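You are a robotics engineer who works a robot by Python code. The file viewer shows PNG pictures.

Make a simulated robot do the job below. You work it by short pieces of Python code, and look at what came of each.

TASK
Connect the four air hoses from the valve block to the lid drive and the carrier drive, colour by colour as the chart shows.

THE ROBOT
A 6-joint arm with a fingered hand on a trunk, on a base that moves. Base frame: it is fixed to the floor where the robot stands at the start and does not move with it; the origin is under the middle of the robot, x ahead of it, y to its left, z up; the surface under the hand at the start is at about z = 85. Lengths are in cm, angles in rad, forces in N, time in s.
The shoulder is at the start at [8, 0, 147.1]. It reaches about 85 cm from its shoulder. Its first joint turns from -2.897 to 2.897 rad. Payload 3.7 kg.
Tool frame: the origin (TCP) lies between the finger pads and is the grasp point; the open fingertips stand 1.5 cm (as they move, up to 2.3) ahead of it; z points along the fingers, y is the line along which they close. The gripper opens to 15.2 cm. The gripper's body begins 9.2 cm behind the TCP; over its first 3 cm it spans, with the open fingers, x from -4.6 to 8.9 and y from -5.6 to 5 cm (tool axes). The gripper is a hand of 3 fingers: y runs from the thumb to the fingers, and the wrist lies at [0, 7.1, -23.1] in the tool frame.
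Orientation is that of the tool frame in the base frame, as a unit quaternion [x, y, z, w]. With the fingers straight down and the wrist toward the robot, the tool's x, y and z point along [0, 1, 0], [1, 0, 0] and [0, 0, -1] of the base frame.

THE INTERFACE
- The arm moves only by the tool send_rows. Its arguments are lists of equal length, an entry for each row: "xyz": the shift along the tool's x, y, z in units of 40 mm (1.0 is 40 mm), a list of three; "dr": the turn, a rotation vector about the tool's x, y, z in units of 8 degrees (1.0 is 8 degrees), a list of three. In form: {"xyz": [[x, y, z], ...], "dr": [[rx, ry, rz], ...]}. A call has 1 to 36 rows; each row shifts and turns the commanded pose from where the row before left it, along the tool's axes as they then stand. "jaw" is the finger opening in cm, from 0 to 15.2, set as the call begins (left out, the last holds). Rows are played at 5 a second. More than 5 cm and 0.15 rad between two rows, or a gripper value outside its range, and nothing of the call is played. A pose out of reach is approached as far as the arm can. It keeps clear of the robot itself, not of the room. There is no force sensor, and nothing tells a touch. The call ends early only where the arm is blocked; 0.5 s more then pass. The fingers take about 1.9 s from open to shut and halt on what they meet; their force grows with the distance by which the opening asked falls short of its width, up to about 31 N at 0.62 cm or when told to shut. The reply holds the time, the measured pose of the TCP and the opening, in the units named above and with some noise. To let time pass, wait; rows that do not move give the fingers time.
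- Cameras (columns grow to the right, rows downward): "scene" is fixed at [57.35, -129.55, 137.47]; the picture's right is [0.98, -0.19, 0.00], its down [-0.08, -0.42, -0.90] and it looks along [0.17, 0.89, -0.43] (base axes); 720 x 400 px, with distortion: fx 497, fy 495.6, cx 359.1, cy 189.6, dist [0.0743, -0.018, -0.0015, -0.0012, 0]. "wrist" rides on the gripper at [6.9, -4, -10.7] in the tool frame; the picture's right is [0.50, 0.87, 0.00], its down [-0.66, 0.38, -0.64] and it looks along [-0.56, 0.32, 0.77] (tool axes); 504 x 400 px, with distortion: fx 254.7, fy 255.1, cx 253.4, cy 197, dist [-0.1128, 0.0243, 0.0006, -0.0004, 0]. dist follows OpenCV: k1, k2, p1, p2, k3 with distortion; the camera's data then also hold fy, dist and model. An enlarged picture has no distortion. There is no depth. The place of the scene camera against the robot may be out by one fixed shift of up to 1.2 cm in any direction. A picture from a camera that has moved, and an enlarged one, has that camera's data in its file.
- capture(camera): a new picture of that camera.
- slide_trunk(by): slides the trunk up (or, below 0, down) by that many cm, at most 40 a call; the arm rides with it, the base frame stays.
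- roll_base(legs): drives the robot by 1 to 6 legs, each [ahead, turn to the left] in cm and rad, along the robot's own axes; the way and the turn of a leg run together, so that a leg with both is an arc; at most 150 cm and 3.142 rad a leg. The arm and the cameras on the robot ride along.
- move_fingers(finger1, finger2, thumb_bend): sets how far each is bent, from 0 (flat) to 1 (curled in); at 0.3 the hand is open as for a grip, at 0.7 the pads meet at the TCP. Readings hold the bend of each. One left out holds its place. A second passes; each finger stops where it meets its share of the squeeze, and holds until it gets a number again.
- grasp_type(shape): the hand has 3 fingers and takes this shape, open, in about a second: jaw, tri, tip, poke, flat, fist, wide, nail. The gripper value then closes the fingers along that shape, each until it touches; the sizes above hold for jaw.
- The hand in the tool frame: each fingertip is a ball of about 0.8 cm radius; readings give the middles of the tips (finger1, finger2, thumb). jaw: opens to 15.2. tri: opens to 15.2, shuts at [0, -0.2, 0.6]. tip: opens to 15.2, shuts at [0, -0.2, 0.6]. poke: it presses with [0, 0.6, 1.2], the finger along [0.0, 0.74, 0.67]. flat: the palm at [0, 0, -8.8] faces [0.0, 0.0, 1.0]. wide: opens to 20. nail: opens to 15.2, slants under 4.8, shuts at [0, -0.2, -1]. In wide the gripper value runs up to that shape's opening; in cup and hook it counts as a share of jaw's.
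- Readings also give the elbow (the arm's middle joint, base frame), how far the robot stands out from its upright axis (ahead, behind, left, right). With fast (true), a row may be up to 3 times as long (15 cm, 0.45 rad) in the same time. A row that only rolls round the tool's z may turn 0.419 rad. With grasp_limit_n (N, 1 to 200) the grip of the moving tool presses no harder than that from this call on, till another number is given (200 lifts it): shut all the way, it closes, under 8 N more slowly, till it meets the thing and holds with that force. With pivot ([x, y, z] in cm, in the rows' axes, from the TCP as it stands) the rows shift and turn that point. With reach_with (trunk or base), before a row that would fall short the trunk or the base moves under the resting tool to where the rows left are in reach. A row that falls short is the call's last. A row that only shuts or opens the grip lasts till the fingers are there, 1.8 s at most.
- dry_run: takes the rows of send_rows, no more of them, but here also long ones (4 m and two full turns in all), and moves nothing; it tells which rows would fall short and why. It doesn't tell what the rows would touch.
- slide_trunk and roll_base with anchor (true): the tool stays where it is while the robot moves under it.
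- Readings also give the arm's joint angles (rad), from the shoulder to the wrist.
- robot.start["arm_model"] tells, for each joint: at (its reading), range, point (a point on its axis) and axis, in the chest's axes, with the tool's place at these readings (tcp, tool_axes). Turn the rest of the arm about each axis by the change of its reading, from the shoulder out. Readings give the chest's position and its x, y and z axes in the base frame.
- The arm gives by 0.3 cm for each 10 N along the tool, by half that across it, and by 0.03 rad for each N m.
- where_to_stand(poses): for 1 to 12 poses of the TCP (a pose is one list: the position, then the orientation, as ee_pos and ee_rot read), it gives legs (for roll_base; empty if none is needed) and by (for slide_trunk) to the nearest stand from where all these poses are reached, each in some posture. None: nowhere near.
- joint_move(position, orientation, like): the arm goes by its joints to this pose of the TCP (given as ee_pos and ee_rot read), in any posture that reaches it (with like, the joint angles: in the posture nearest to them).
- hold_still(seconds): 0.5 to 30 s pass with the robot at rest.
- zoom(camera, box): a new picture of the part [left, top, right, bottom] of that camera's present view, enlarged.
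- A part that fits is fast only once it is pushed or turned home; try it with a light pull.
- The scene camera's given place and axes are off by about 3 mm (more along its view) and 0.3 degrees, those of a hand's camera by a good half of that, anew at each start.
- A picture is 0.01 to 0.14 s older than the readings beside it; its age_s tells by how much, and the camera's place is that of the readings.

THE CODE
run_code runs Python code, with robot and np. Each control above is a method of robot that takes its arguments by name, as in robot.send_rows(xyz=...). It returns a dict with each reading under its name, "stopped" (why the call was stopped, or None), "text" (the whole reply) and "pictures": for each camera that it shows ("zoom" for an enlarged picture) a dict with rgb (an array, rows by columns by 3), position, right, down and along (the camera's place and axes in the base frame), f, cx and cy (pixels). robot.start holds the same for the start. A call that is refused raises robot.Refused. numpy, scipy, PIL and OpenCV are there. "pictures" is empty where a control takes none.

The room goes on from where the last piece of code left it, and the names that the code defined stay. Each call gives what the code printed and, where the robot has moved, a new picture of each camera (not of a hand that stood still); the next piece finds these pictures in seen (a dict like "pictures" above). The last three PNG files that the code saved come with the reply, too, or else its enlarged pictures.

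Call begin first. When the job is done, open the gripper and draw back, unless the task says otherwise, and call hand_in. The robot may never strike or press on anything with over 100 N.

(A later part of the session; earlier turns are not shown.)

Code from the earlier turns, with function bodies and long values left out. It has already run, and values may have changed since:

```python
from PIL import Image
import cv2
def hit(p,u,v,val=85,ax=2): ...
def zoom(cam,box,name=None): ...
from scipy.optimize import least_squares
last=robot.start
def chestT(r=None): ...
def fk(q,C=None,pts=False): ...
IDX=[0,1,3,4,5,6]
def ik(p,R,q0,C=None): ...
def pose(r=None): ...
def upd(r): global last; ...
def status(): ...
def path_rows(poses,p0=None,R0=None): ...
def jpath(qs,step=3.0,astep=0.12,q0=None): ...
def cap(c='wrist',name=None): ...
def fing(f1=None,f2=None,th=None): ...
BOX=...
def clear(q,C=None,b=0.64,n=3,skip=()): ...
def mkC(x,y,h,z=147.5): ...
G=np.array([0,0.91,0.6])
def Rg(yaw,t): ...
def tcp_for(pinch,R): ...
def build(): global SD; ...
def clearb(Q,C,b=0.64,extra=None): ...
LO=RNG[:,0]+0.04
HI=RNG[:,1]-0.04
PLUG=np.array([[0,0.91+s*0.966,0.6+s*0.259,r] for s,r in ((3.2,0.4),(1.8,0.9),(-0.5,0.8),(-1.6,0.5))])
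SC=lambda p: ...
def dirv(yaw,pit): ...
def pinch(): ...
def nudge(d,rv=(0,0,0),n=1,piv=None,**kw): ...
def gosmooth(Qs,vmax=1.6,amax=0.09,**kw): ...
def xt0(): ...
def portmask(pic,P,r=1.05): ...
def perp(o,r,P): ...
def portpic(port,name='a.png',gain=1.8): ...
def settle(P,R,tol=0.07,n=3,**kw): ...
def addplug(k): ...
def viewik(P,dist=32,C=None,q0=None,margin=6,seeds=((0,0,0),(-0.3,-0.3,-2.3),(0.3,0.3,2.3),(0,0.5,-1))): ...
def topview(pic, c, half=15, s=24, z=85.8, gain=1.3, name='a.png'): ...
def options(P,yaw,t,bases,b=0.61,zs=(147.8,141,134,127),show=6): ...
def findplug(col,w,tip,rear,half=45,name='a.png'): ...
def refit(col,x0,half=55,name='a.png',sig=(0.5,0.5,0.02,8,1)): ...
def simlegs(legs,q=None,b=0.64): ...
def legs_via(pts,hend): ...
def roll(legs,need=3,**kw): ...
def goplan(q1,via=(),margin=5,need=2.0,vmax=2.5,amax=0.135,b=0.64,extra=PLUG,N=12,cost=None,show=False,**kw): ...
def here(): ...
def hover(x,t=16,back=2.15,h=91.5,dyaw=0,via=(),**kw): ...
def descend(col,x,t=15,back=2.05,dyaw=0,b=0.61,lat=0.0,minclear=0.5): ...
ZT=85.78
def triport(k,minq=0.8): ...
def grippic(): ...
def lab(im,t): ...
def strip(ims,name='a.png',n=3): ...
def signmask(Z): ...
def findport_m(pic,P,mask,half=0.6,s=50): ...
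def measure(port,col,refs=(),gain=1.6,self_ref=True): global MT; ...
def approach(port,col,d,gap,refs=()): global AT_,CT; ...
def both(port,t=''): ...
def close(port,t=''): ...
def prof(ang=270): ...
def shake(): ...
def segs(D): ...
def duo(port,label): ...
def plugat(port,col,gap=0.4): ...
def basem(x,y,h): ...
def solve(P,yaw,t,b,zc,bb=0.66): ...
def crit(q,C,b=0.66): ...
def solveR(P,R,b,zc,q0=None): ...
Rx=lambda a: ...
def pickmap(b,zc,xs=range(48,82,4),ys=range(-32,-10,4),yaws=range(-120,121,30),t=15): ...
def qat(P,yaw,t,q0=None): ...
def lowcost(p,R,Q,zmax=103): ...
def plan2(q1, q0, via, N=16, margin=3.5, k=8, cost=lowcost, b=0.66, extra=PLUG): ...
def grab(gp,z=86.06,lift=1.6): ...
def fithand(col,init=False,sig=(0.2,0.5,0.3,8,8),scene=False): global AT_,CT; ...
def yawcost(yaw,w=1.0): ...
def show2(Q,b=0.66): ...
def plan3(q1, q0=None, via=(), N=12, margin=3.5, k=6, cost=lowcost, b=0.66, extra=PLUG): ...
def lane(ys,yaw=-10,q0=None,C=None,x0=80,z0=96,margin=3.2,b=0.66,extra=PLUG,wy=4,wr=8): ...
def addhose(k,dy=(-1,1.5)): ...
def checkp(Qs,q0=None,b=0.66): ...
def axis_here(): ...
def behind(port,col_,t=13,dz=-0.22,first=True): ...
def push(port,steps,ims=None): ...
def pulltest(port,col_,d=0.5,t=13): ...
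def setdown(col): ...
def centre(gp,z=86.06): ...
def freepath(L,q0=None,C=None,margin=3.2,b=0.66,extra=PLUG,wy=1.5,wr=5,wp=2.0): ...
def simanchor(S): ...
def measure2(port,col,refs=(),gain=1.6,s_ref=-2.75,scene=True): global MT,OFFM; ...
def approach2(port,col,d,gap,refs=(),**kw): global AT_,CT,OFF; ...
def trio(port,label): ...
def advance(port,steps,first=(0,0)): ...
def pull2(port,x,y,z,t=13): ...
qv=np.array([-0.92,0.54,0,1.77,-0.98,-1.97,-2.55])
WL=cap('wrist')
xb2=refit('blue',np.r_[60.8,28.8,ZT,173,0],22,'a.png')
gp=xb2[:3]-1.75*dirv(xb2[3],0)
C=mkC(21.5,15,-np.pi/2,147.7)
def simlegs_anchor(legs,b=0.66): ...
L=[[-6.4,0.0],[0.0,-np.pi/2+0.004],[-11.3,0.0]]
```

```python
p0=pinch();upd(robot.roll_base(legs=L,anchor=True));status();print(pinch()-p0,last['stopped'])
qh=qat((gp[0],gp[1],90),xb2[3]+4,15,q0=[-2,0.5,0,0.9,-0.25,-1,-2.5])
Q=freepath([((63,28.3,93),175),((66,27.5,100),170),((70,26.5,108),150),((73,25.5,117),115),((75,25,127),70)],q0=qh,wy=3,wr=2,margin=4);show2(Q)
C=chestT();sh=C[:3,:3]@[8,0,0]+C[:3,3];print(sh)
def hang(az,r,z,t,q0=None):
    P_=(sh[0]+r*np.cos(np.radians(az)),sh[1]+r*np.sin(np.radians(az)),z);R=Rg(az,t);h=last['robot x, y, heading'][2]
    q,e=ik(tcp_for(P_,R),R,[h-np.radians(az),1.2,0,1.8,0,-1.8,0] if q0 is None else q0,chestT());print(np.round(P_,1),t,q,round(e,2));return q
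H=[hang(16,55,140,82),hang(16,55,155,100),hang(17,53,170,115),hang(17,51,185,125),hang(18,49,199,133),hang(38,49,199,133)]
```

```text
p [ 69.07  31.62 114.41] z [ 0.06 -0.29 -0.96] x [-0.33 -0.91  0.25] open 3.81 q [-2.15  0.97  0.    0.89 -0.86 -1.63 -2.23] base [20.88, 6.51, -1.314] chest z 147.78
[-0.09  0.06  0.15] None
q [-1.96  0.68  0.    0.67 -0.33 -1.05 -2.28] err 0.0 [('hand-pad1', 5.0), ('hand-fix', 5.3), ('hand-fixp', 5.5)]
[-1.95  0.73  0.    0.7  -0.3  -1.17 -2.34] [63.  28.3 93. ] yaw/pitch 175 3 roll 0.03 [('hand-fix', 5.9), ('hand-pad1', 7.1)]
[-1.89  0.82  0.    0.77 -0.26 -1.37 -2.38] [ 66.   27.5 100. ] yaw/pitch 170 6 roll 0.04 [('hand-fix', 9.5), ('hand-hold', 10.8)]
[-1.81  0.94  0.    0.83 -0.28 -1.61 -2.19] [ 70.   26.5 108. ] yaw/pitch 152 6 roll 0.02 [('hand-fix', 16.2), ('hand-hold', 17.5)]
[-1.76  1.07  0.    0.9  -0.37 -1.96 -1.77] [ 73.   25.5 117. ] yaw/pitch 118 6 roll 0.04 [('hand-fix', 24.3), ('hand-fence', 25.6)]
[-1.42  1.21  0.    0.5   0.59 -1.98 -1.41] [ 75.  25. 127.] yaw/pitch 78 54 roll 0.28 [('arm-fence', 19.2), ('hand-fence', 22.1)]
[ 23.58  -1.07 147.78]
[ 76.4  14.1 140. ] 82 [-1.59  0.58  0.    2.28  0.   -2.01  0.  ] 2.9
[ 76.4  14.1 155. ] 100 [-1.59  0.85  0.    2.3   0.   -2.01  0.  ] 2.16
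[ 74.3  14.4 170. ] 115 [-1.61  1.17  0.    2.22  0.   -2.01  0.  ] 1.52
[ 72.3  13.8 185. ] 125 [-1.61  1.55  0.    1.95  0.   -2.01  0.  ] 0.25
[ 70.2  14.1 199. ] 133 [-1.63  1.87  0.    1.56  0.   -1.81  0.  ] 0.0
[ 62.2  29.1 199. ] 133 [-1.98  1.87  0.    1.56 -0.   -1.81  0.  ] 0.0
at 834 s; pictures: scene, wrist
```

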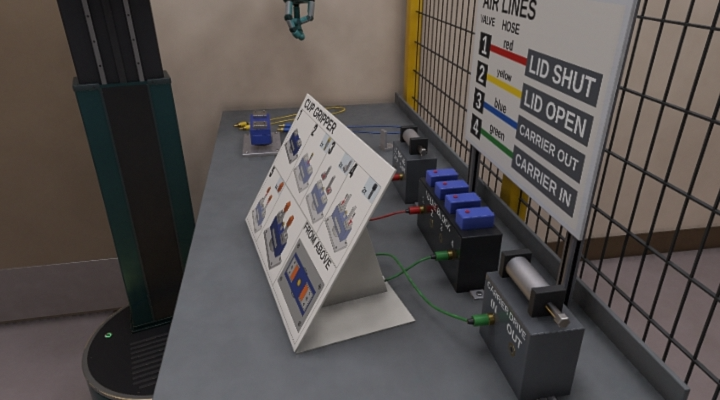

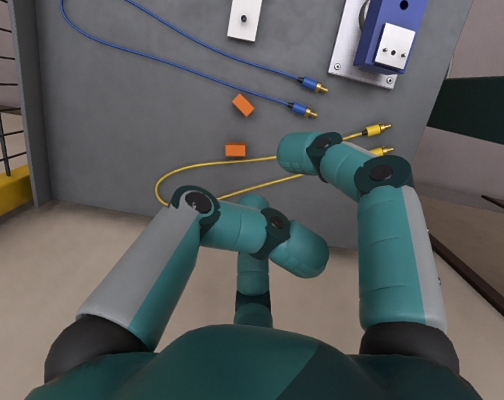

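```python
print(last['text'])
def dryq(Qs,vmax=4.5,amax=0.14):
    P_,QQ=jpath(Qs,vmax,amax,None);return P_,QQ
q=np.array(last['joint angles'])
for dj in (-0.1,-0.3):
    q1=q.copy();q1[0]+=dj;T=fk(q1);X,D=path_rows([(T[:3,3],T[:3,:3])]);print(robot.dry_run(xyz=X,dr=D)['text'])
```

```text
t: 833.7
ee_pos: [69.07, 31.62, 114.41]
ee_rot: [-0.574, 0.805, -0.134, -0.061]
opening: 3.81
shape: fingers
bend: [0.62, 0.62, 1.0]
fingertips: [[2.14, 1.15, 0.56], [-2.15, 1.24, 0.61], [0.09, 3.0, -4.01]]
joint angles: [-2.145, 0.97, 0.0, 0.887, -0.862, -1.63, -2.231]
elbow: [43.55, 21.02, 131.25]
trunk travel left (down, up): [-83.8, 0.2]
robot x, y, heading: [20.88, 6.51, -1.314]
stands out: [26.8, 28.7, 58.2, 30.4]
chest position: [21.53, 6.66, 147.78]
chest axes: [[0.2558, -0.9667, 0.0001], [0.9667, 0.2558, -0.0002], [0.0001, 0.0001, 1.0]]
cut short: leg 2
every row is in reach
fingertips at the last pose, as now bent (base frame): [[64.3, 34.3, 114.0], [65.3, 38.3, 113.0], [62.8, 38.0, 117.6]]
would fall short: row 2, 3, 4 (row 2: the arm would meet the robot's body; short by 0.9 cm and 0.017 rad; no clear posture reaches the last pose from here; it does with the base -20.0 cm ahead and 0.0 to the left; it does with the tool turned by [0.384, 0.349, -0.035] rad about the base axes; with reach_with the robot looks for a place from which the rows are in reach)
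fingertips at the last pose, as now bent (base frame): [[56.4, 41.7, 114.0], [56.7, 45.8, 113.0], [54.3, 45.0, 117.6]]
at 834 s; pictures: scene, wrist
```

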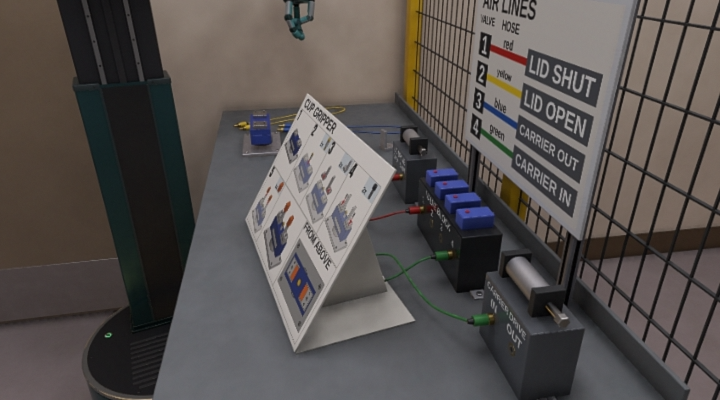

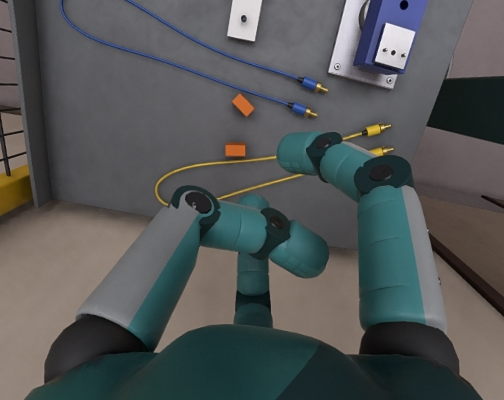

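```python
q=np.array(last['joint angles']);q[0]=-1.98;gosmooth([q],vmax=3)
h=last['robot x, y, heading'][2];roll([[0.0,-np.pi/2-h],[-11.5,0.0]],need=2.5)
gp=xb2[:3]-1.75*dirv(xb2[3],0)
qh=qat((gp[0],gp[1],90),xb2[3]+4,15,q0=[-2,0.5,0,0.9,-0.25,-1,-2.5])
goplan(qh,b=0.625,extra=None,need=3)
x=refit('blue',xb2,50)
```

```text
7 rows
p [ 73.91  23.7  114.29] z [ 0.   -0.29 -0.96] x [-0.48 -0.84  0.25] open 3.83 q [-1.98  0.97  0.    0.89 -0.85 -1.63 -2.24] base [20.88, 6.51, -1.314] chest z 147.78
end 20.9 18.0 -1.571 arm ('hand-lever', 17.7) column-table 4.1 base 5.0
p [ 76.49  21.19 114.23] z [-0.07 -0.28 -0.96] x [-0.68 -0.69  0.25] open 3.83 q [-1.98  0.97  0.    0.89 -0.86 -1.63 -2.23] base [21.41, 17.63, -1.57] chest z 147.85
q [-1.99  0.49  0.    1.02 -0.23 -1.14 -2.57] err 0.0 [('hand-pad1', 5.0), ('hand-fix', 5.3), ('hand-fixp', 5.5)]
min clear [('hand-fix', 4.9), ('hand-pad1', 5.0), ('hand-fixp', 5.1), ('hand-hold', 6.3), ('hand-pad2', 7.7)]
18 rows
p [63.45 28.44 90.17] z [-0.25  0.02 -0.97] x [-0.09 -1.    0.  ] open 3.82 q [-2.    0.5   0.    1.01 -0.24 -1.13 -2.57] base [21.41, 17.62, -1.572] chest z 147.76
plug [ 60.77  28.86  85.81 171.26   1.75] 178
at 842 s; pictures: scene, wrist, a.png
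```

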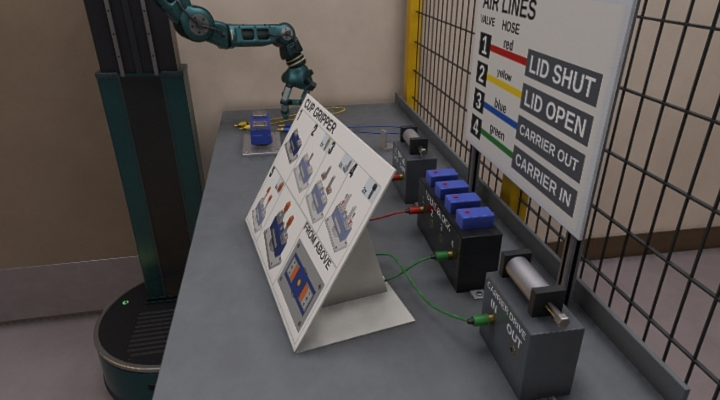

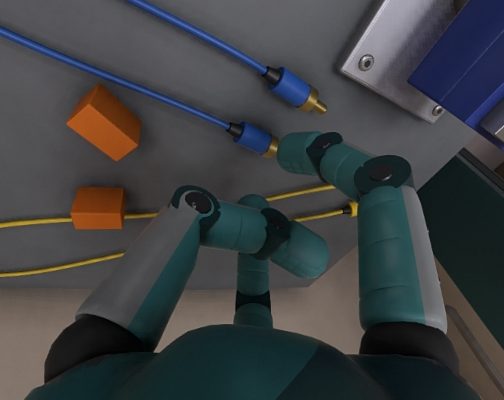

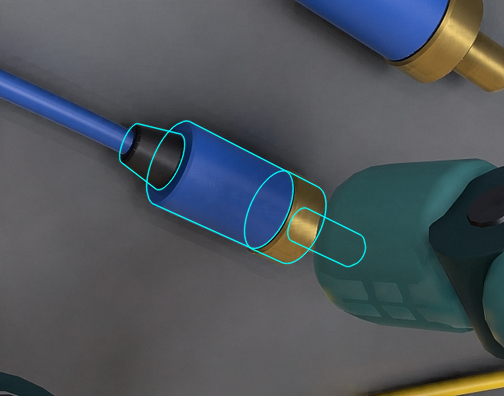

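```python
x,gp=descend('blue',x,t=15,back=1.72,dyaw=3,b=0.625)
def centre(gp,z=86.1):
    p=pinch();nudge((gp[0]-p[0],gp[1]-p[1],z-p[2]),n=2,grasp_limit_n=200);print(pinch())
    fing(0.64,0.64,None);fing(None,0.657,None);fing(0.655,None,None)
centre(gp,86.08);Image.fromarray(lab(grippic(),'centred')).save('b.png')
```

```text
[0.62, 0.62, 1.0] [[2.14, 1.15, 0.56], [-2.15, 1.24, 0.61], [0.09, 3.0, -4.01]] 3.86
cart: worst ('hand-pad1', 3.0) ikerr 0.0 q [-1.99  0.51  0.    0.91 -0.25 -1.05 -2.53]
  pinch [62.29 28.72 87.88] ang err [-0.42 -0.28 -0.13]
  settled [62.5  28.57 87.91]
plug [ 60.68  28.88  85.86 170.94   1.34] 202
pinch [62.37 28.63 86.32] want [62.37 28.61 85.86] off [ 0.   -0.02]
[62.43 28.61 86.13]
[0.64, 0.64, 1.0] [[1.68, 0.95, 0.6], [-1.78, 1.0, 0.59], [0.09, 3.0, -4.01]] 3.75
[0.64, 0.65, 1.0] [[1.68, 0.95, 0.6], [-1.46, 0.83, 0.58], [0.09, 3.0, -4.01]] 3.78
[0.65, 0.65, 0.99] [[1.47, 0.99, 0.6], [-1.46, 0.83, 0.58], [0.09, 3.0, -4.01]] 3.74
at 850 s; pictures: scene, wrist, a.png, b.png
```

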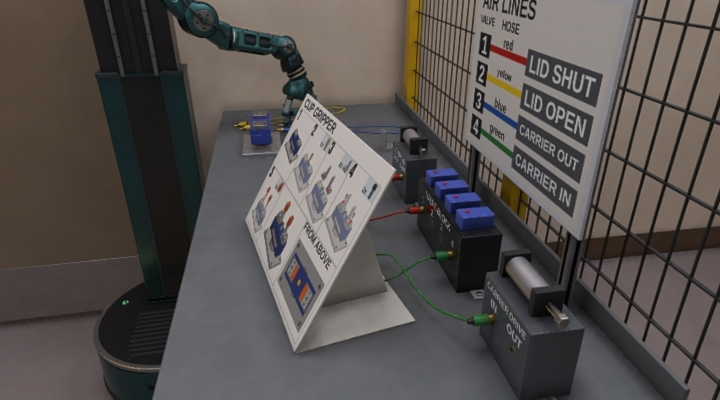

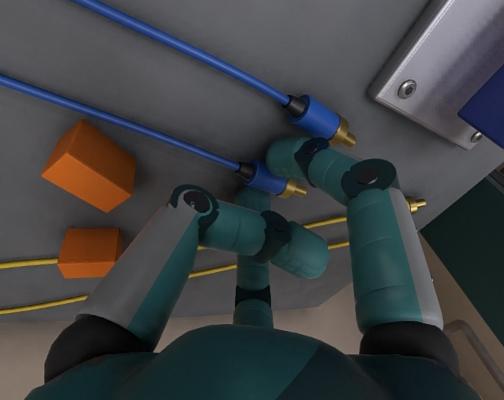

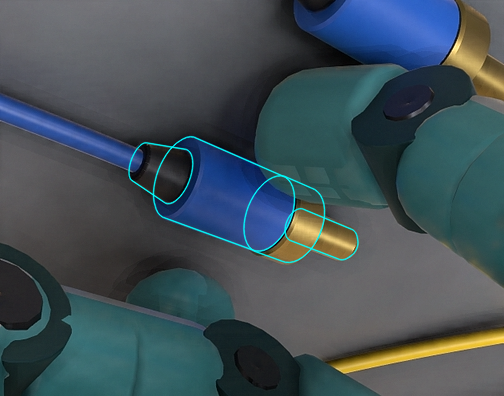

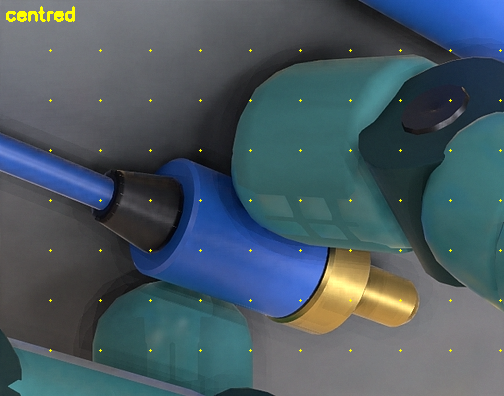

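```python
def close_lift(col,lift=1.8):
    fing(0.74,0.74,None);i2=lab(grippic(),'0.74')
    nudge((0,0,lift),n=4);print(last['fingertips'],pinch());i3=lab(grippic(),'lifted');i4=shake()
    strip([i2,i3,i4],'b.png');return fithand(col,True)
nudge((0,0,-0.08));xh=close_lift('blue')
```

```text
[0.66, 0.68, 1.0] [[1.43, 0.88, 0.73], [-1.1, 0.65, 0.63], [0.09, 3.0, -4.01]] 3.84
[[1.43, 0.88, 0.73], [-1.1, 0.6, 0.67], [0.05, 2.85, -4.08]] [62.55 28.61 87.87]
[[1.43, 0.88, 0.73], [-1.1, 0.6, 0.67], [0.05, 2.85, -4.08]]
in hand [-0.06  2.24  1.15 97.44 11.52] 481
tips [[1.43, 0.88, 0.73], [-1.1, 0.6, 0.67]]
at 855 s; pictures: scene, wrist, b.png, a.png
```

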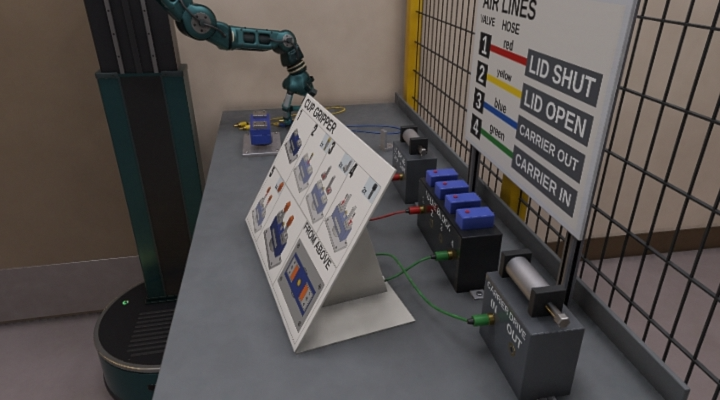

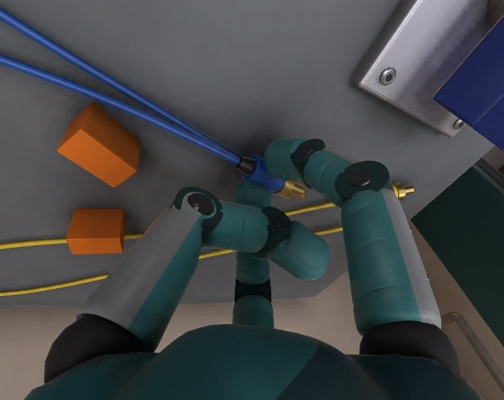

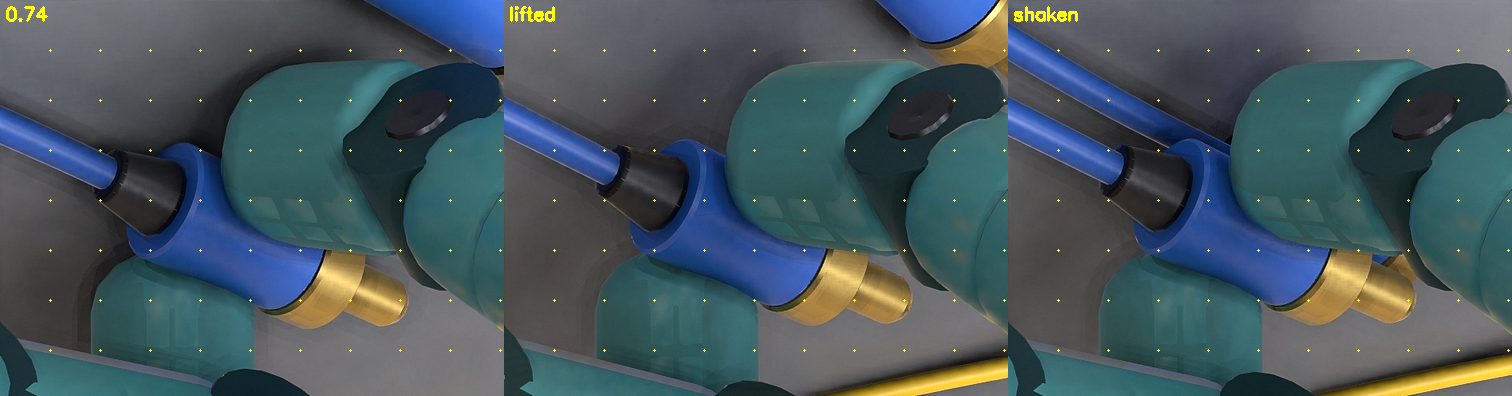

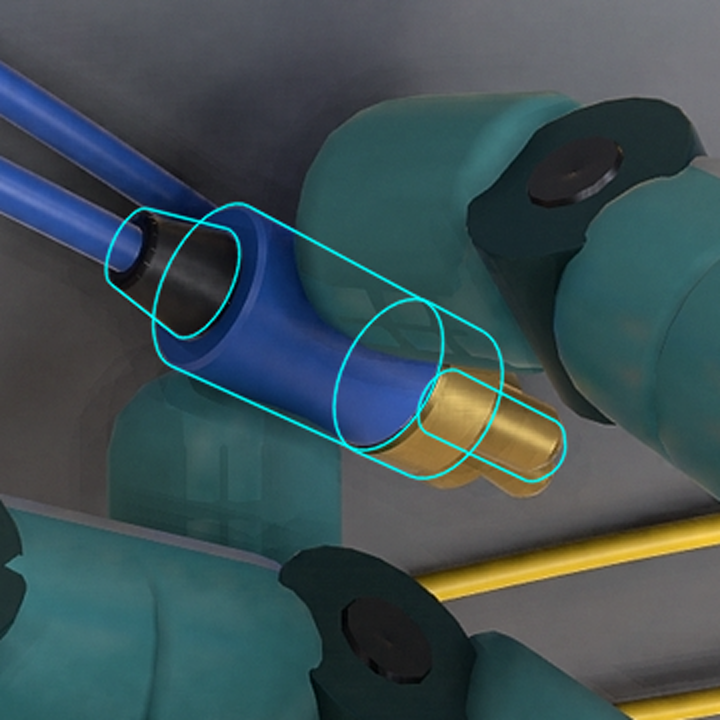

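```python
CT=np.array([-0.03,2.35,1.35]);AT_=dirv(96,12.5)
def dirpath(L,q0=None,C=None,margin=4,b=0.66,wa=3.0,wp=1.0,wq=1.5,j1=(-2.1,2.0)):
    q=np.array(last['joint angles']) if q0 is None else np.array(q0);C=chestT() if C is None else C;Q=[];lo=LO.copy();hi=HI.copy();lo[5]=-1.975;lo[0],hi[0]=j1;hi[1]=2.05;hi[3]=2.48
    for P,yw,pt in L:
        qp=q.copy();P=np.array(P,float);ad=dirv(yw,pt)
        def res(x):
            qq=np.zeros(7);qq[IDX]=x;d,p,R=clearb(qq,C,b,PLUG);g=p[0]+R[0]@G;a=R[0]@np.array([0,0.966,0.259])
            return np.r_[wp*(g-P),wa*(a-ad),wq*(x-qp[IDX]),np.maximum(0,margin-d[0])**1.5*0.8]
        s=least_squares(res,np.clip(q[IDX],lo[IDX]+1e-3,hi[IDX]-1e-3),bounds=(lo[IDX],hi[IDX]),max_nfev=80,diff_step=1e-4);q=np.zeros(7);q[IDX]=s.x;Q.append(q)
    return np.array(Q)
Lb=[((63,28,93),174,0),((66,26.5,101),172,10),((70,25,110),160,15),((74,24,119),130,20),((76,23.5,128),95,30),((77,23,138),60,50),((77,23,150),30,75),((75.5,23,162),0,90),((73.5,23.5,174),200,80),((71,24.5,186),200,70),((68,27,199),205,62)]
QB=dirpath(Lb);show2(QB)
```

```text
[-2.01  0.57  0.    1.   -0.3  -1.28 -2.58] [63. 28. 93.] yaw/pitch 174 2 roll 0.11 [('hand-fix', 5.9), ('hand-pad1', 7.0)]
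[-1.95  0.73  0.    0.98 -0.26 -1.5  -2.66] [ 66.   26.5 101. ] yaw/pitch 172 7 roll 0.12 [('hand-fix', 9.7), ('hand-hold', 11.4)]
[-1.83  0.92  0.    0.94 -0.16 -1.67 -2.59] [ 70.  25. 110.] yaw/pitch 161 11 roll 0.03 [('hand-fix', 17.5), ('hand-hold', 19.2)]
[-1.7   1.08  0.    0.9  -0.08 -1.85 -2.23] [ 74.  24. 119.] yaw/pitch 135 17 roll -0.06 [('hand-fence', 22.6), ('arm-fence', 23.0)]
[-1.61  1.36  0.    0.53  0.07 -1.97 -1.85] [ 76.1  23.5 128. ] yaw/pitch 107 30 roll 0.06 [('arm-fence', 20.5), ('hand-fence', 21.4)]
[-1.43  1.38  0.    0.5   0.68 -1.97 -1.68] [ 77.3  23.  137.9] yaw/pitch 107 61 roll -0.05 [('arm-fence', 21.0), ('hand-fence', 21.5)]
[-1.38  1.41  0.    0.5   1.17 -1.97 -1.46] [ 77.2  23.  150. ] yaw/pitch 150 85 roll -0.07 [('arm-fence', 21.5), ('hand-fence', 22.0)]
[-1.38  1.57  0.    0.5   1.35 -1.97 -1.33] [ 75.6  23.  162. ] yaw/pitch -151 81 roll -0.15 [('arm-fence', 22.8), ('hand-fence', 23.3)]
[-1.37  1.77  0.    0.5   1.39 -1.94 -1.16] [ 73.5  23.5 174. ] yaw/pitch -159 78 roll -0.21 [('hand-fence', 26.1), ('arm-fence', 26.5)]
[-1.37  1.96  0.    0.5   1.41 -1.78 -1.04] [ 71.   24.5 186. ] yaw/pitch -159 69 roll -0.32 [('hand-wall', 28.5), ('hand-fence', 29.8)]
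[-1.45  2.05  0.    0.67  1.35 -1.46 -0.79] [ 68.   27.  198.9] yaw/pitch -149 57 roll -0.37 [('hand-wall', 25.7), ('hand-fence', 33.9)]
at 855 s; pictures: none, as the robot has not moved
```

```python
gosmooth(QB[:4],vmax=1.5,amax=0.08)
i1=lab(grippic(),'119');Z=zoom('scene',[220,70,440,190]);strip([i1,cv2.resize(Z['rgb'],(720,396))]);print(last['fingertips'])
```

```text
29 rows
p [ 74.79  23.19 119.08] z [-0.33  0.42 -0.85] x [-0.72 -0.69 -0.06] open 3.89 q [-1.71  1.09  0.    0.9  -0.08 -1.85 -2.23] base [21.41, 17.62, -1.572] chest z 147.79
[[1.43, 0.88, 0.73], [-1.1, 0.6, 0.67], [0.05, 2.85, -4.08]]
at 864 s; pictures: scene, wrist, a.png
```

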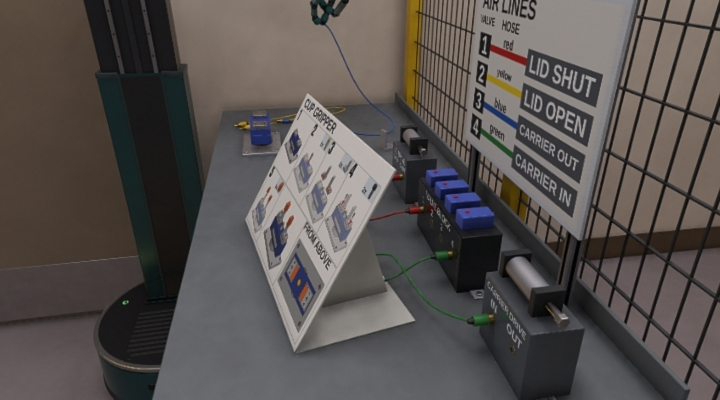

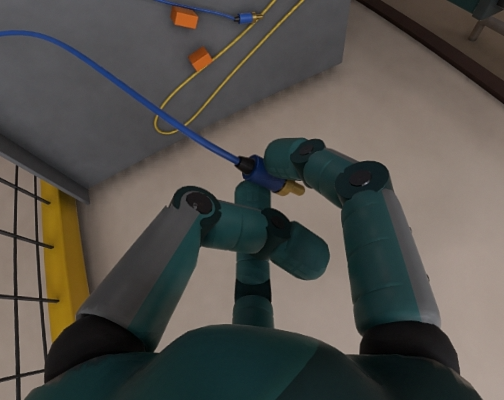

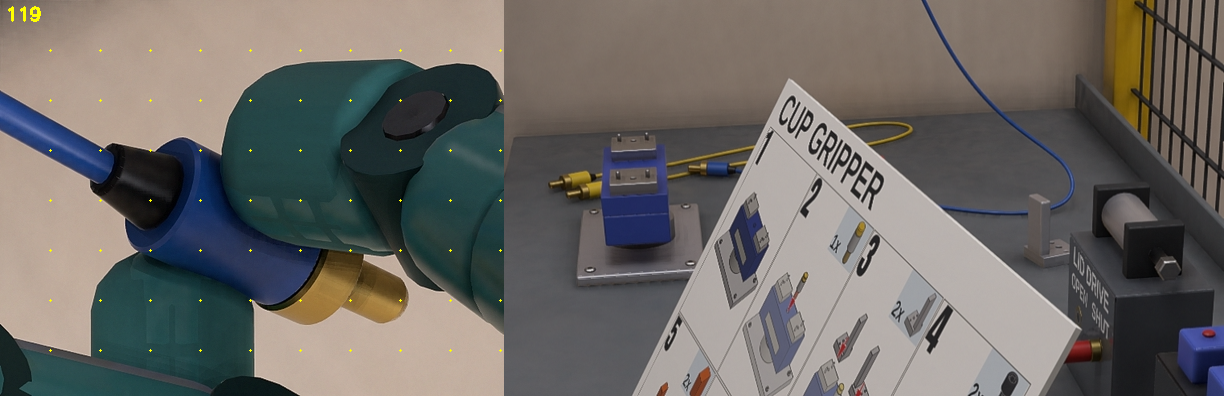

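```python
Lb=[((75,24,128),95,30),((73,25,138),60,50),((69,26,150),30,75),((65,27.5,162),0,90),((63.5,28.5,174),200,80),((64,28.5,186),200,70),((65,28,199),205,62)]
QB=dirpath(Lb);show2(QB)
```

```text
[-1.61  1.37  0.    0.5   0.08 -1.97 -1.89] [ 75.1  24.  127.9] yaw/pitch 110 31 roll 0.07 [('arm-fence', 20.5), ('hand-fence', 21.6)]
[-1.46  1.32  0.    0.5   0.84 -1.97 -1.88] [ 73.6  25.1 137.8] yaw/pitch 142 67 roll -0.2 [('arm-fence', 20.8), ('hand-fence', 22.2)]
[-1.45  1.07  0.    1.04  1.54 -1.97 -1.32] [ 69.2  26.1 150. ] yaw/pitch -124 72 roll -0.24 [('arm-fence', 25.1), ('hand-wall', 26.7)]
[-1.47  1.21  0.    1.28  1.69 -1.97 -0.89] [ 65.1  27.5 162. ] yaw/pitch -122 74 roll -0.21 [('hand-wall', 25.2), ('arm-fence', 29.1)]
[-1.46  1.51  0.    1.23  1.64 -1.97 -0.67] [ 63.5  28.5 174. ] yaw/pitch -147 76 roll -0.23 [('hand-wall', 24.4), ('arm-fence', 33.0)]
[-1.44  1.75  0.    1.15  1.49 -1.81 -0.58] [ 64.   28.5 186. ] yaw/pitch -155 69 roll -0.31 [('hand-wall', 24.6), ('hand-fence', 36.5)]
[-1.47  1.98  0.    1.    1.25 -1.56 -0.48] [ 65.  28. 199.] yaw/pitch -151 61 roll -0.32 [('hand-wall', 24.6), ('arm-wall', 37.5)]
at 864 s; pictures: none, as the robot has not moved
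```

```python
gosmooth(QB[:4],vmax=1.6,amax=0.08)
i1=lab(grippic(),'162');Z=zoom('scene',[200,50,420,170]);strip([i1,cv2.resize(Z['rgb'],(720,396))]);print(last['fingertips'])
```

```text
38 rows
p [ 65.25  27.53 160.81] z [-0.35  0.84  0.42] x [-0.94 -0.28 -0.21] open 3.89 q [-1.47  1.2   0.    1.29  1.69 -1.97 -0.89] base [21.41, 17.62, -1.572] chest z 147.82
[[1.43, 0.88, 0.73], [-1.1, 0.6, 0.67], [0.05, 2.85, -4.08]]
at 873 s; pictures: scene, wrist, a.png
```

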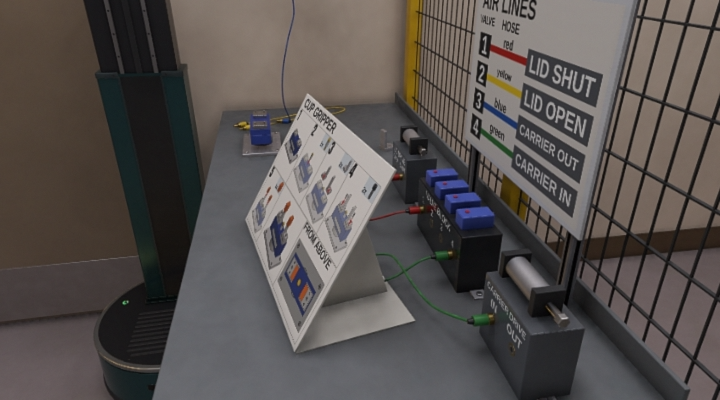

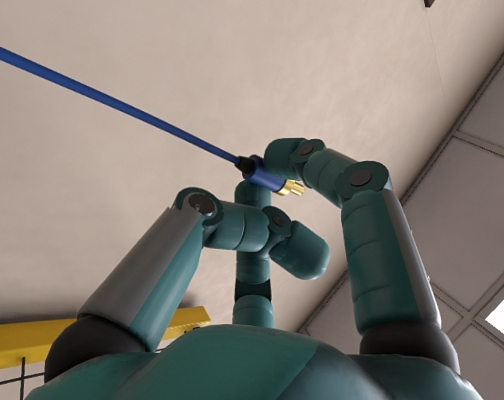

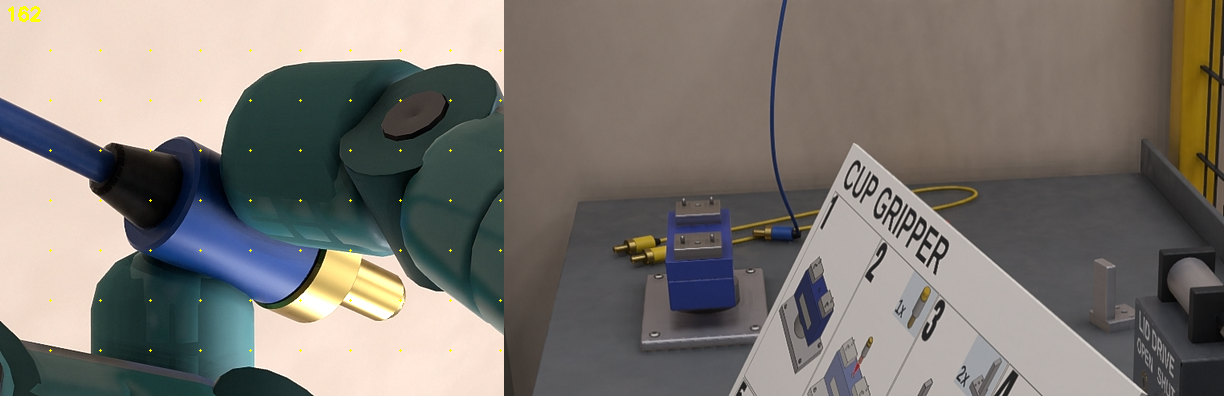

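```python
gosmooth(QB[4:],vmax=1.8,amax=0.08)
i1=lab(grippic(),'199');Z=zoom('scene',[160,0,480,178]);strip([i1,cv2.resize(Z['rgb'],(720,396))]);print(last['fingertips'])
```

```text
27 rows
p [ 65.24  28.09 197.85] z [0.13 0.81 0.58] x [-0.87  0.37 -0.32] open 3.97 q [-1.47  1.99  0.    0.98  1.25 -1.56 -0.49] base [21.41, 17.62, -1.572] chest z 147.82
[[1.43, 0.88, 0.73], [-0.98, 0.6, 0.61], [0.05, 2.85, -4.08]]
at 879 s; pictures: scene, wrist, a.png
```

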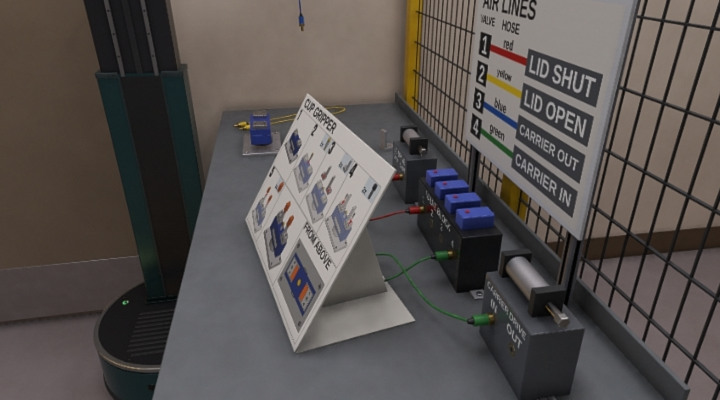

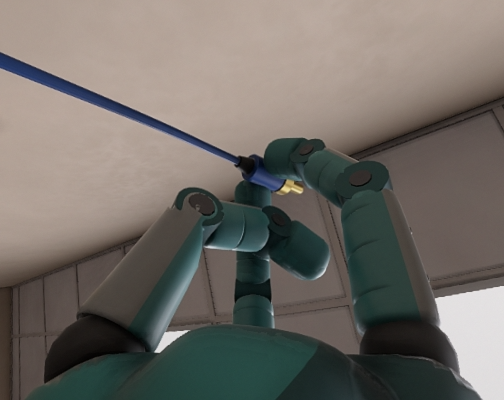

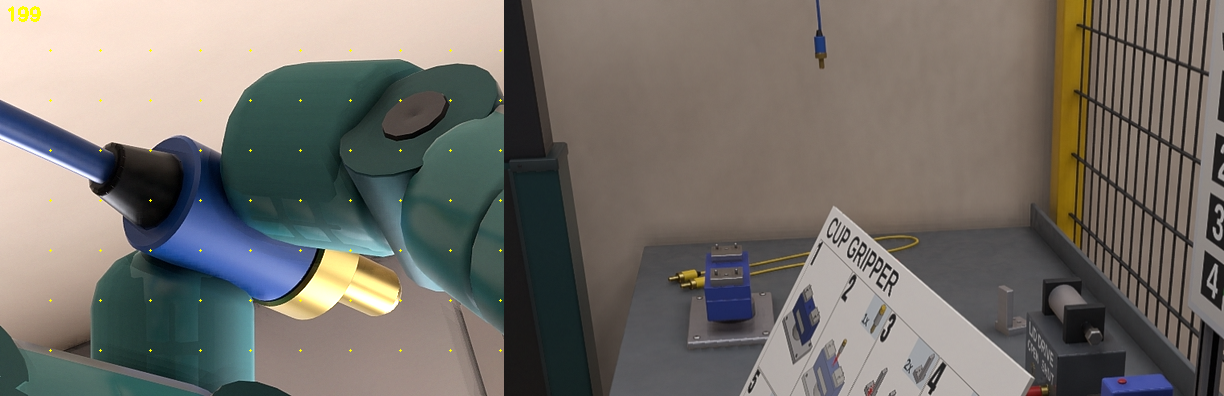

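```python
Zs=SC(cap('scene'));print('tip',hit(Zs,302,31,29.5,1))
q=np.array(last['joint angles']);q[0]=-1.84;gosmooth([q],vmax=1.5,amax=0.06)
roll([[61.5,0.0]],need=2.5)
i1=lab(grippic(),'driven');Z=zoom('scene',[140,0,460,178]);strip([i1,cv2.resize(Z['rgb'],(720,396))]);print(last['fingertips'],pinch())
```

```text
tip [ 68.44  29.5  114.88]
18 rows
p [ 55.71  42.77 197.82] z [-0.17  0.8   0.58] x [-0.95  0.03 -0.32] open 3.97 q [-1.84  1.98  0.    0.99  1.25 -1.56 -0.48] base [21.41, 17.62, -1.572] chest z 147.82
end 21.3 -43.9 -1.572 arm ('hand-wall', 13.0) column-table 3.6 base 7.4
p [ 55.86 -19.43 197.83] z [-0.16  0.8   0.58] x [-0.95  0.04 -0.32] open 3.9 q [-1.84  1.98  0.    0.99  1.25 -1.56 -0.48] base [21.61, -44.08, -1.566] chest z 147.67
[[1.43, 0.88, 0.73], [-0.98, 0.6, 0.61], [0.05, 2.85, -4.08]] [ 55.51 -19.5  198.86]
at 890 s; pictures: scene, wrist, a.png
```

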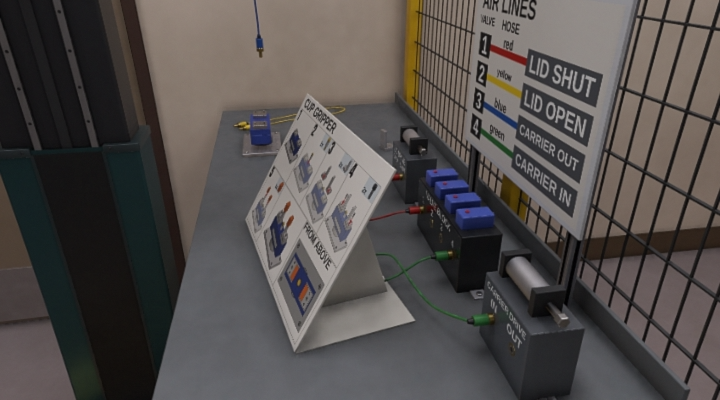

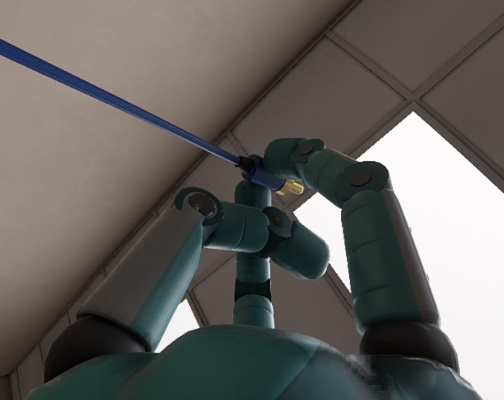

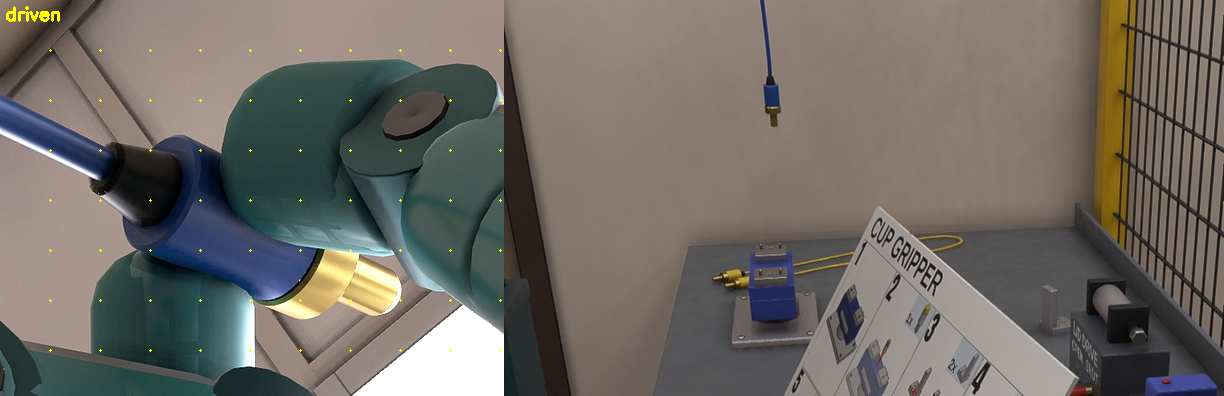

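```python
La=[((53,-19.5,186),215,68),((51,-19.5,175),215,78),((50.5,-19.5,169),215,85),((56,-20.5,164),0,88),((63,-22.5,157),-20,80),((71,-26,149),-20,72),((78,-33,141),-20,65)]
QA=dirpath(La,wq=1.0,wa=4);show2(QA)
C2=mkC(21.6,-47.5,-0.45,147.7)
q,e=ik(fk(QA[-1])[:3,3],fk(QA[-1])[:3,:3],QA[-1]+[1.1,0,0,0,0,0,0],C2);print(q,e)
```

```text
[-1.81  1.79  0.    1.14  1.46 -1.87 -0.61] [ 53.  -19.5 186. ] yaw/pitch -146 68 roll -0.36 [('arm-fence', 40.3), ('hand-fence', 42.0)]
[-1.84  1.51  0.    1.39  1.64 -1.97 -0.51] [ 51.  -19.5 175. ] yaw/pitch -137 76 roll -0.23 [('arm-sign', 33.9), ('arm-fence', 38.2)]
[-1.84  1.32  0.    1.61  1.69 -1.97 -0.35] [ 50.5 -19.5 169. ] yaw/pitch -119 83 roll -0.11 [('arm-sign', 27.8), ('arm-board', 36.4)]
[-1.77  1.19  0.    1.67  1.61 -1.97 -0.28] [ 56.  -20.5 164. ] yaw/pitch -48 86 roll 0.02 [('arm-sign', 24.3), ('arm-board', 34.5)]
[-1.69  1.03  0.    1.64  1.52 -1.94 -0.34] [ 63.  -22.5 157. ] yaw/pitch -17 80 roll 0.16 [('arm-sign', 21.0), ('arm-board', 32.1)]
[-1.61  0.89  0.    1.57  1.38 -1.85 -0.4 ] [ 71. -26. 149.] yaw/pitch -18 72 roll 0.3 [('arm-sign', 19.1), ('hand-board', 24.7)]
[-1.49  0.79  0.    1.48  1.25 -1.79 -0.41] [ 78. -33. 141.] yaw/pitch -20 65 roll 0.43 [('arm-sign', 16.7), ('hand-board', 17.0)]
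[-0.33  0.63  0.    1.83  1.33 -1.87 -0.23] 1.9674542282070855e-12
at 890 s; pictures: none, as the robot has not moved
```

```python
gosmooth(QA[:2],vmax=1.5,amax=0.07)
tips_=[]
for i in range(3):
    upd(robot.hold_still(seconds=0.5));Z=SC(zoom('scene',[200,120,340,198]));tips_.append(Z['rgb'])
strip(tips_,n=2);print(pinch());Image.fromarray(lab(grippic(),'175')).save('b.png')
```

```text
23 rows
p [ 51.4  -19.73 174.06] z [-0.55  0.78  0.3 ] x [-0.84 -0.5  -0.23] open 3.9 q [-1.84  1.51  0.    1.39  1.64 -1.98 -0.51] base [21.61, -44.08, -1.566] chest z 147.67
[ 51.06 -19.58 175.06]
at 900 s; pictures: scene, wrist, a.png, b.png
```

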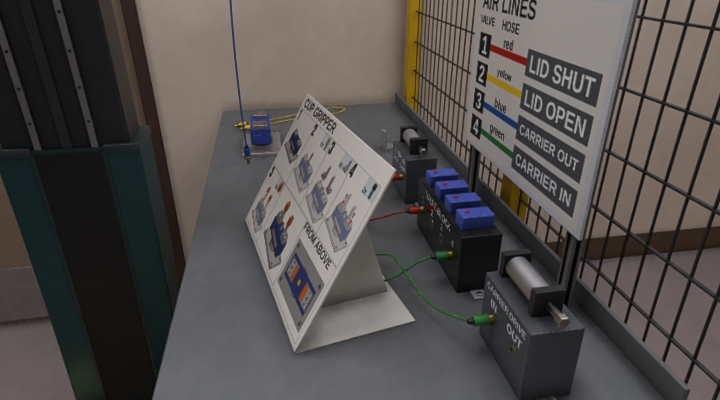

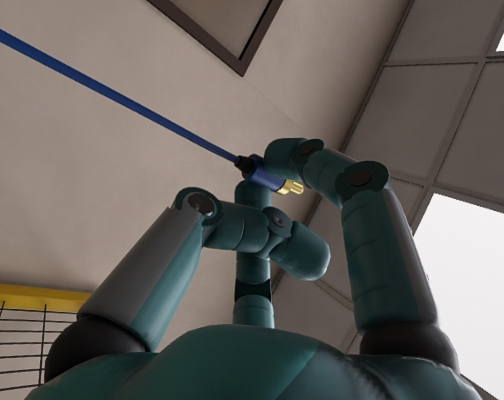

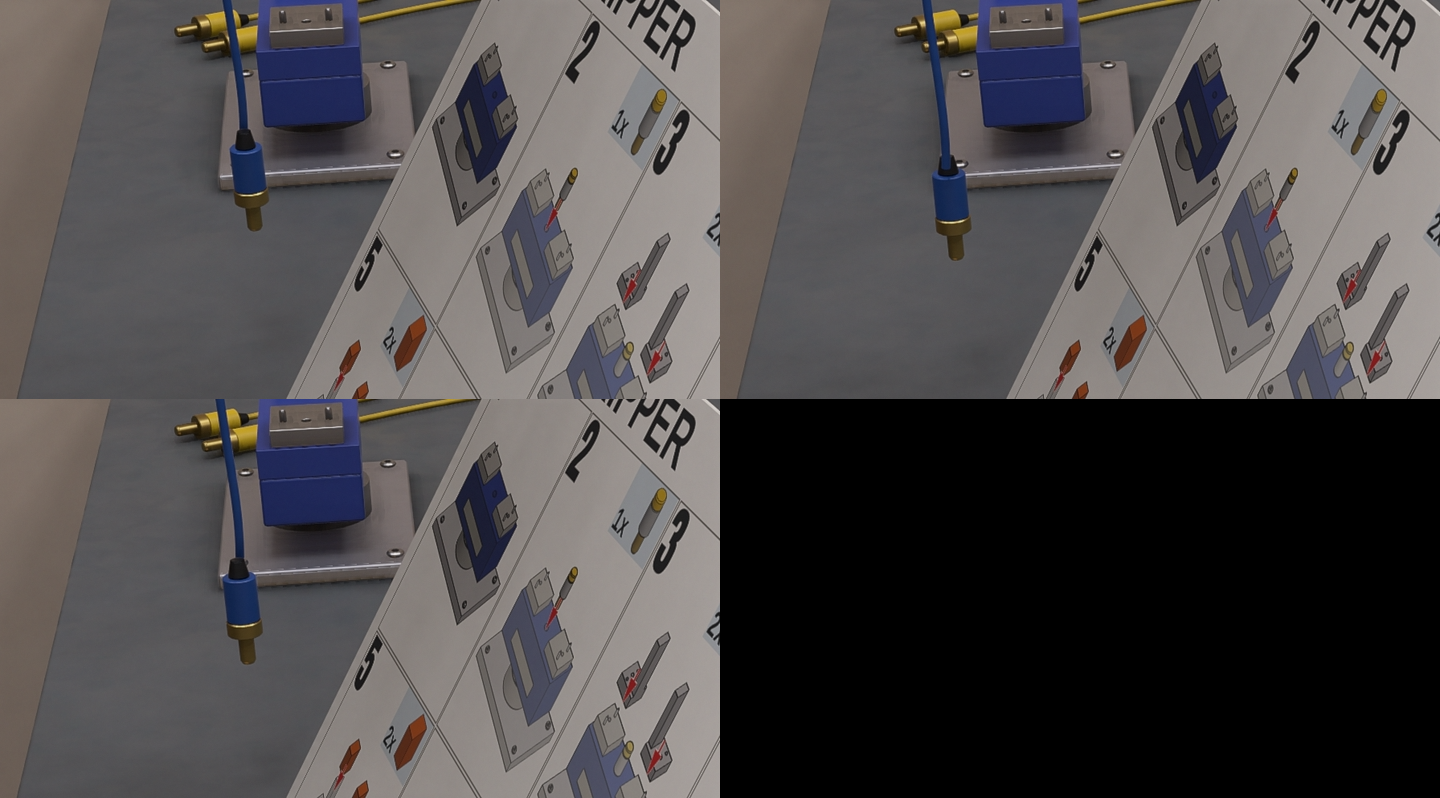

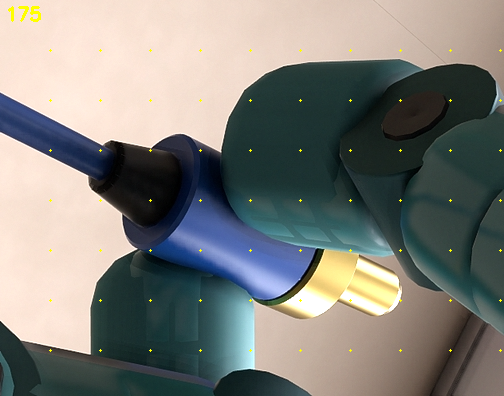

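```python
La=[((51,-19.5,168.5),215,85),((60,-21,165),0,88)]
QA=dirpath(La,wq=1.0,wa=4)
qe=qat((79,-33,141),18,82,q0=[-1.9,0.6,0,2.3,0,-1.9,0])
# swing joint 5 back evenly, with the pinch on its line
def withj5(P,j5,q0,a):
    lo=LO.copy();lo[5]=-1.975;lo[0]=-2.1;FR=[0,1,3,5,6];C=chestT()
    def res(x):
        q=np.zeros(7);q[FR]=x;q[4]=j5;T=fk(q,C);return np.r_[T[:3,3]+T[:3,:3]@G-P,5*(T[:3,:3]@np.array([0,0.966,0.259])-a),0.5*(x-q0[FR])]
    s=least_squares(res,np.clip(q0[FR],lo[FR]+1e-3,HI[FR]-1e-3),bounds=(lo[FR],HI[FR]));q=np.zeros(7);q[FR]=s.x;q[4]=j5;return q
Ql=list(QA)
for P_,j5,pt in (((66,-23,158),1.2,84),((71,-26,152),0.8,78),((75.5,-29.5,146),0.4,72)):Ql.append(withj5(np.array(P_),j5,Ql[-1],dirv(10,pt)))
Ql=np.array(Ql+[qe]);show2(Ql)
```

```text
q [-1.89  0.75  0.    2.05 -0.01 -2.01  0.  ] err 1.37 [('hand-board', 17.4), ('arm-sign', 19.4), ('hand-sign', 22.8)]
[-1.84  1.3   0.    1.61  1.68 -1.97 -0.36] [ 51.  -19.5 168.5] yaw/pitch -120 83 roll -0.11 [('arm-sign', 27.5), ('arm-board', 36.1)]
[-1.74  1.25  0.    1.58  1.53 -1.97 -0.31] [ 60. -21. 165.] yaw/pitch -38 87 roll 0.03 [('arm-sign', 25.8), ('arm-board', 34.1)]
[-1.7   1.05  0.    1.89  1.2  -1.97 -0.11] [ 66. -23. 158.] yaw/pitch 10 84 roll 0.09 [('arm-sign', 21.3), ('arm-board', 35.1)]
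[-1.74  0.88  0.    2.1   0.8  -1.97  0.03] [ 71. -26. 152.] yaw/pitch -5 81 roll 0.14 [('arm-sign', 19.2), ('hand-board', 29.9)]
[-1.81  0.77  0.    2.14  0.4  -1.97  0.05] [ 75.5 -29.5 146. ] yaw/pitch 0 77 roll 0.13 [('arm-sign', 19.1), ('hand-board', 23.0)]
[-1.89  0.75  0.    2.05 -0.01 -2.01  0.  ] [ 79.5 -32.8 140.6] yaw/pitch 18 70 roll 0.0 [('hand-board', 17.4), ('arm-sign', 19.4)]
at 900 s; pictures: none, as the robot has not moved
```

```python
Ql[-1]=qat((79,-33,141),18,97,q0=Ql[-1]);show2(Ql[-2:])
gosmooth(Ql[:2],vmax=1.2,amax=0.07)
Z1=zoom('scene',[200,110,340,188])['rgb']
gosmooth(Ql[2:],vmax=1.4,amax=0.08)
Z2=zoom('scene',[200,110,340,188])['rgb'];strip([Z1,Z2],n=2)
Image.fromarray(lab(grippic(),'141')).save('b.png')
L=[[3.4,0.0],[0.0,-0.45-last['robot x, y, heading'][2]]];print(simlegs_anchor(L))
```

```text
q [-1.9   0.61  0.    2.11 -0.01 -1.73  0.01] err 0.0 [('hand-board', 18.0), ('arm-sign', 19.5), ('hand-sign', 20.8)]
[-1.81  0.77  0.    2.14  0.4  -1.97  0.05] [ 75.5 -29.5 146. ] yaw/pitch 0 77 roll 0.13 [('arm-sign', 19.1), ('hand-board', 23.0)]
[-1.9   0.61  0.    2.11 -0.01 -1.73  0.01] [ 79. -33. 141.] yaw/pitch 18 82 roll -0.0 [('hand-board', 18.0), ('arm-sign', 19.5)]
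20 rows
p [ 59.86 -21.2  164.01] z [-0.23  0.93  0.3 ] x [-0.97 -0.24  0.03] open 3.93 q [-1.74  1.24  0.    1.58  1.53 -1.97 -0.31] base [21.61, -44.08, -1.566] chest z 147.67
30 rows
p [ 78.55 -33.24 139.98] z [0.94 0.31 0.12] x [-0.31  0.95  0.  ] open 3.91 q [-1.89  0.61  0.    2.11 -0.   -1.72  0.01] base [21.61, -44.08, -1.566] chest z 147.67
end 21.6 -47.5 -0.45 ('arm-sign', 15.8) ikerr 0.0 base 3.4 
 qmin [-1.97  0.51  0.    2.05 -0.08 -1.91  0.01] 
 qmax [-0.81  0.63  0.    2.39 -0.03 -1.69  0.04]
True
at 913 s; pictures: scene, wrist, a.png, b.png
```

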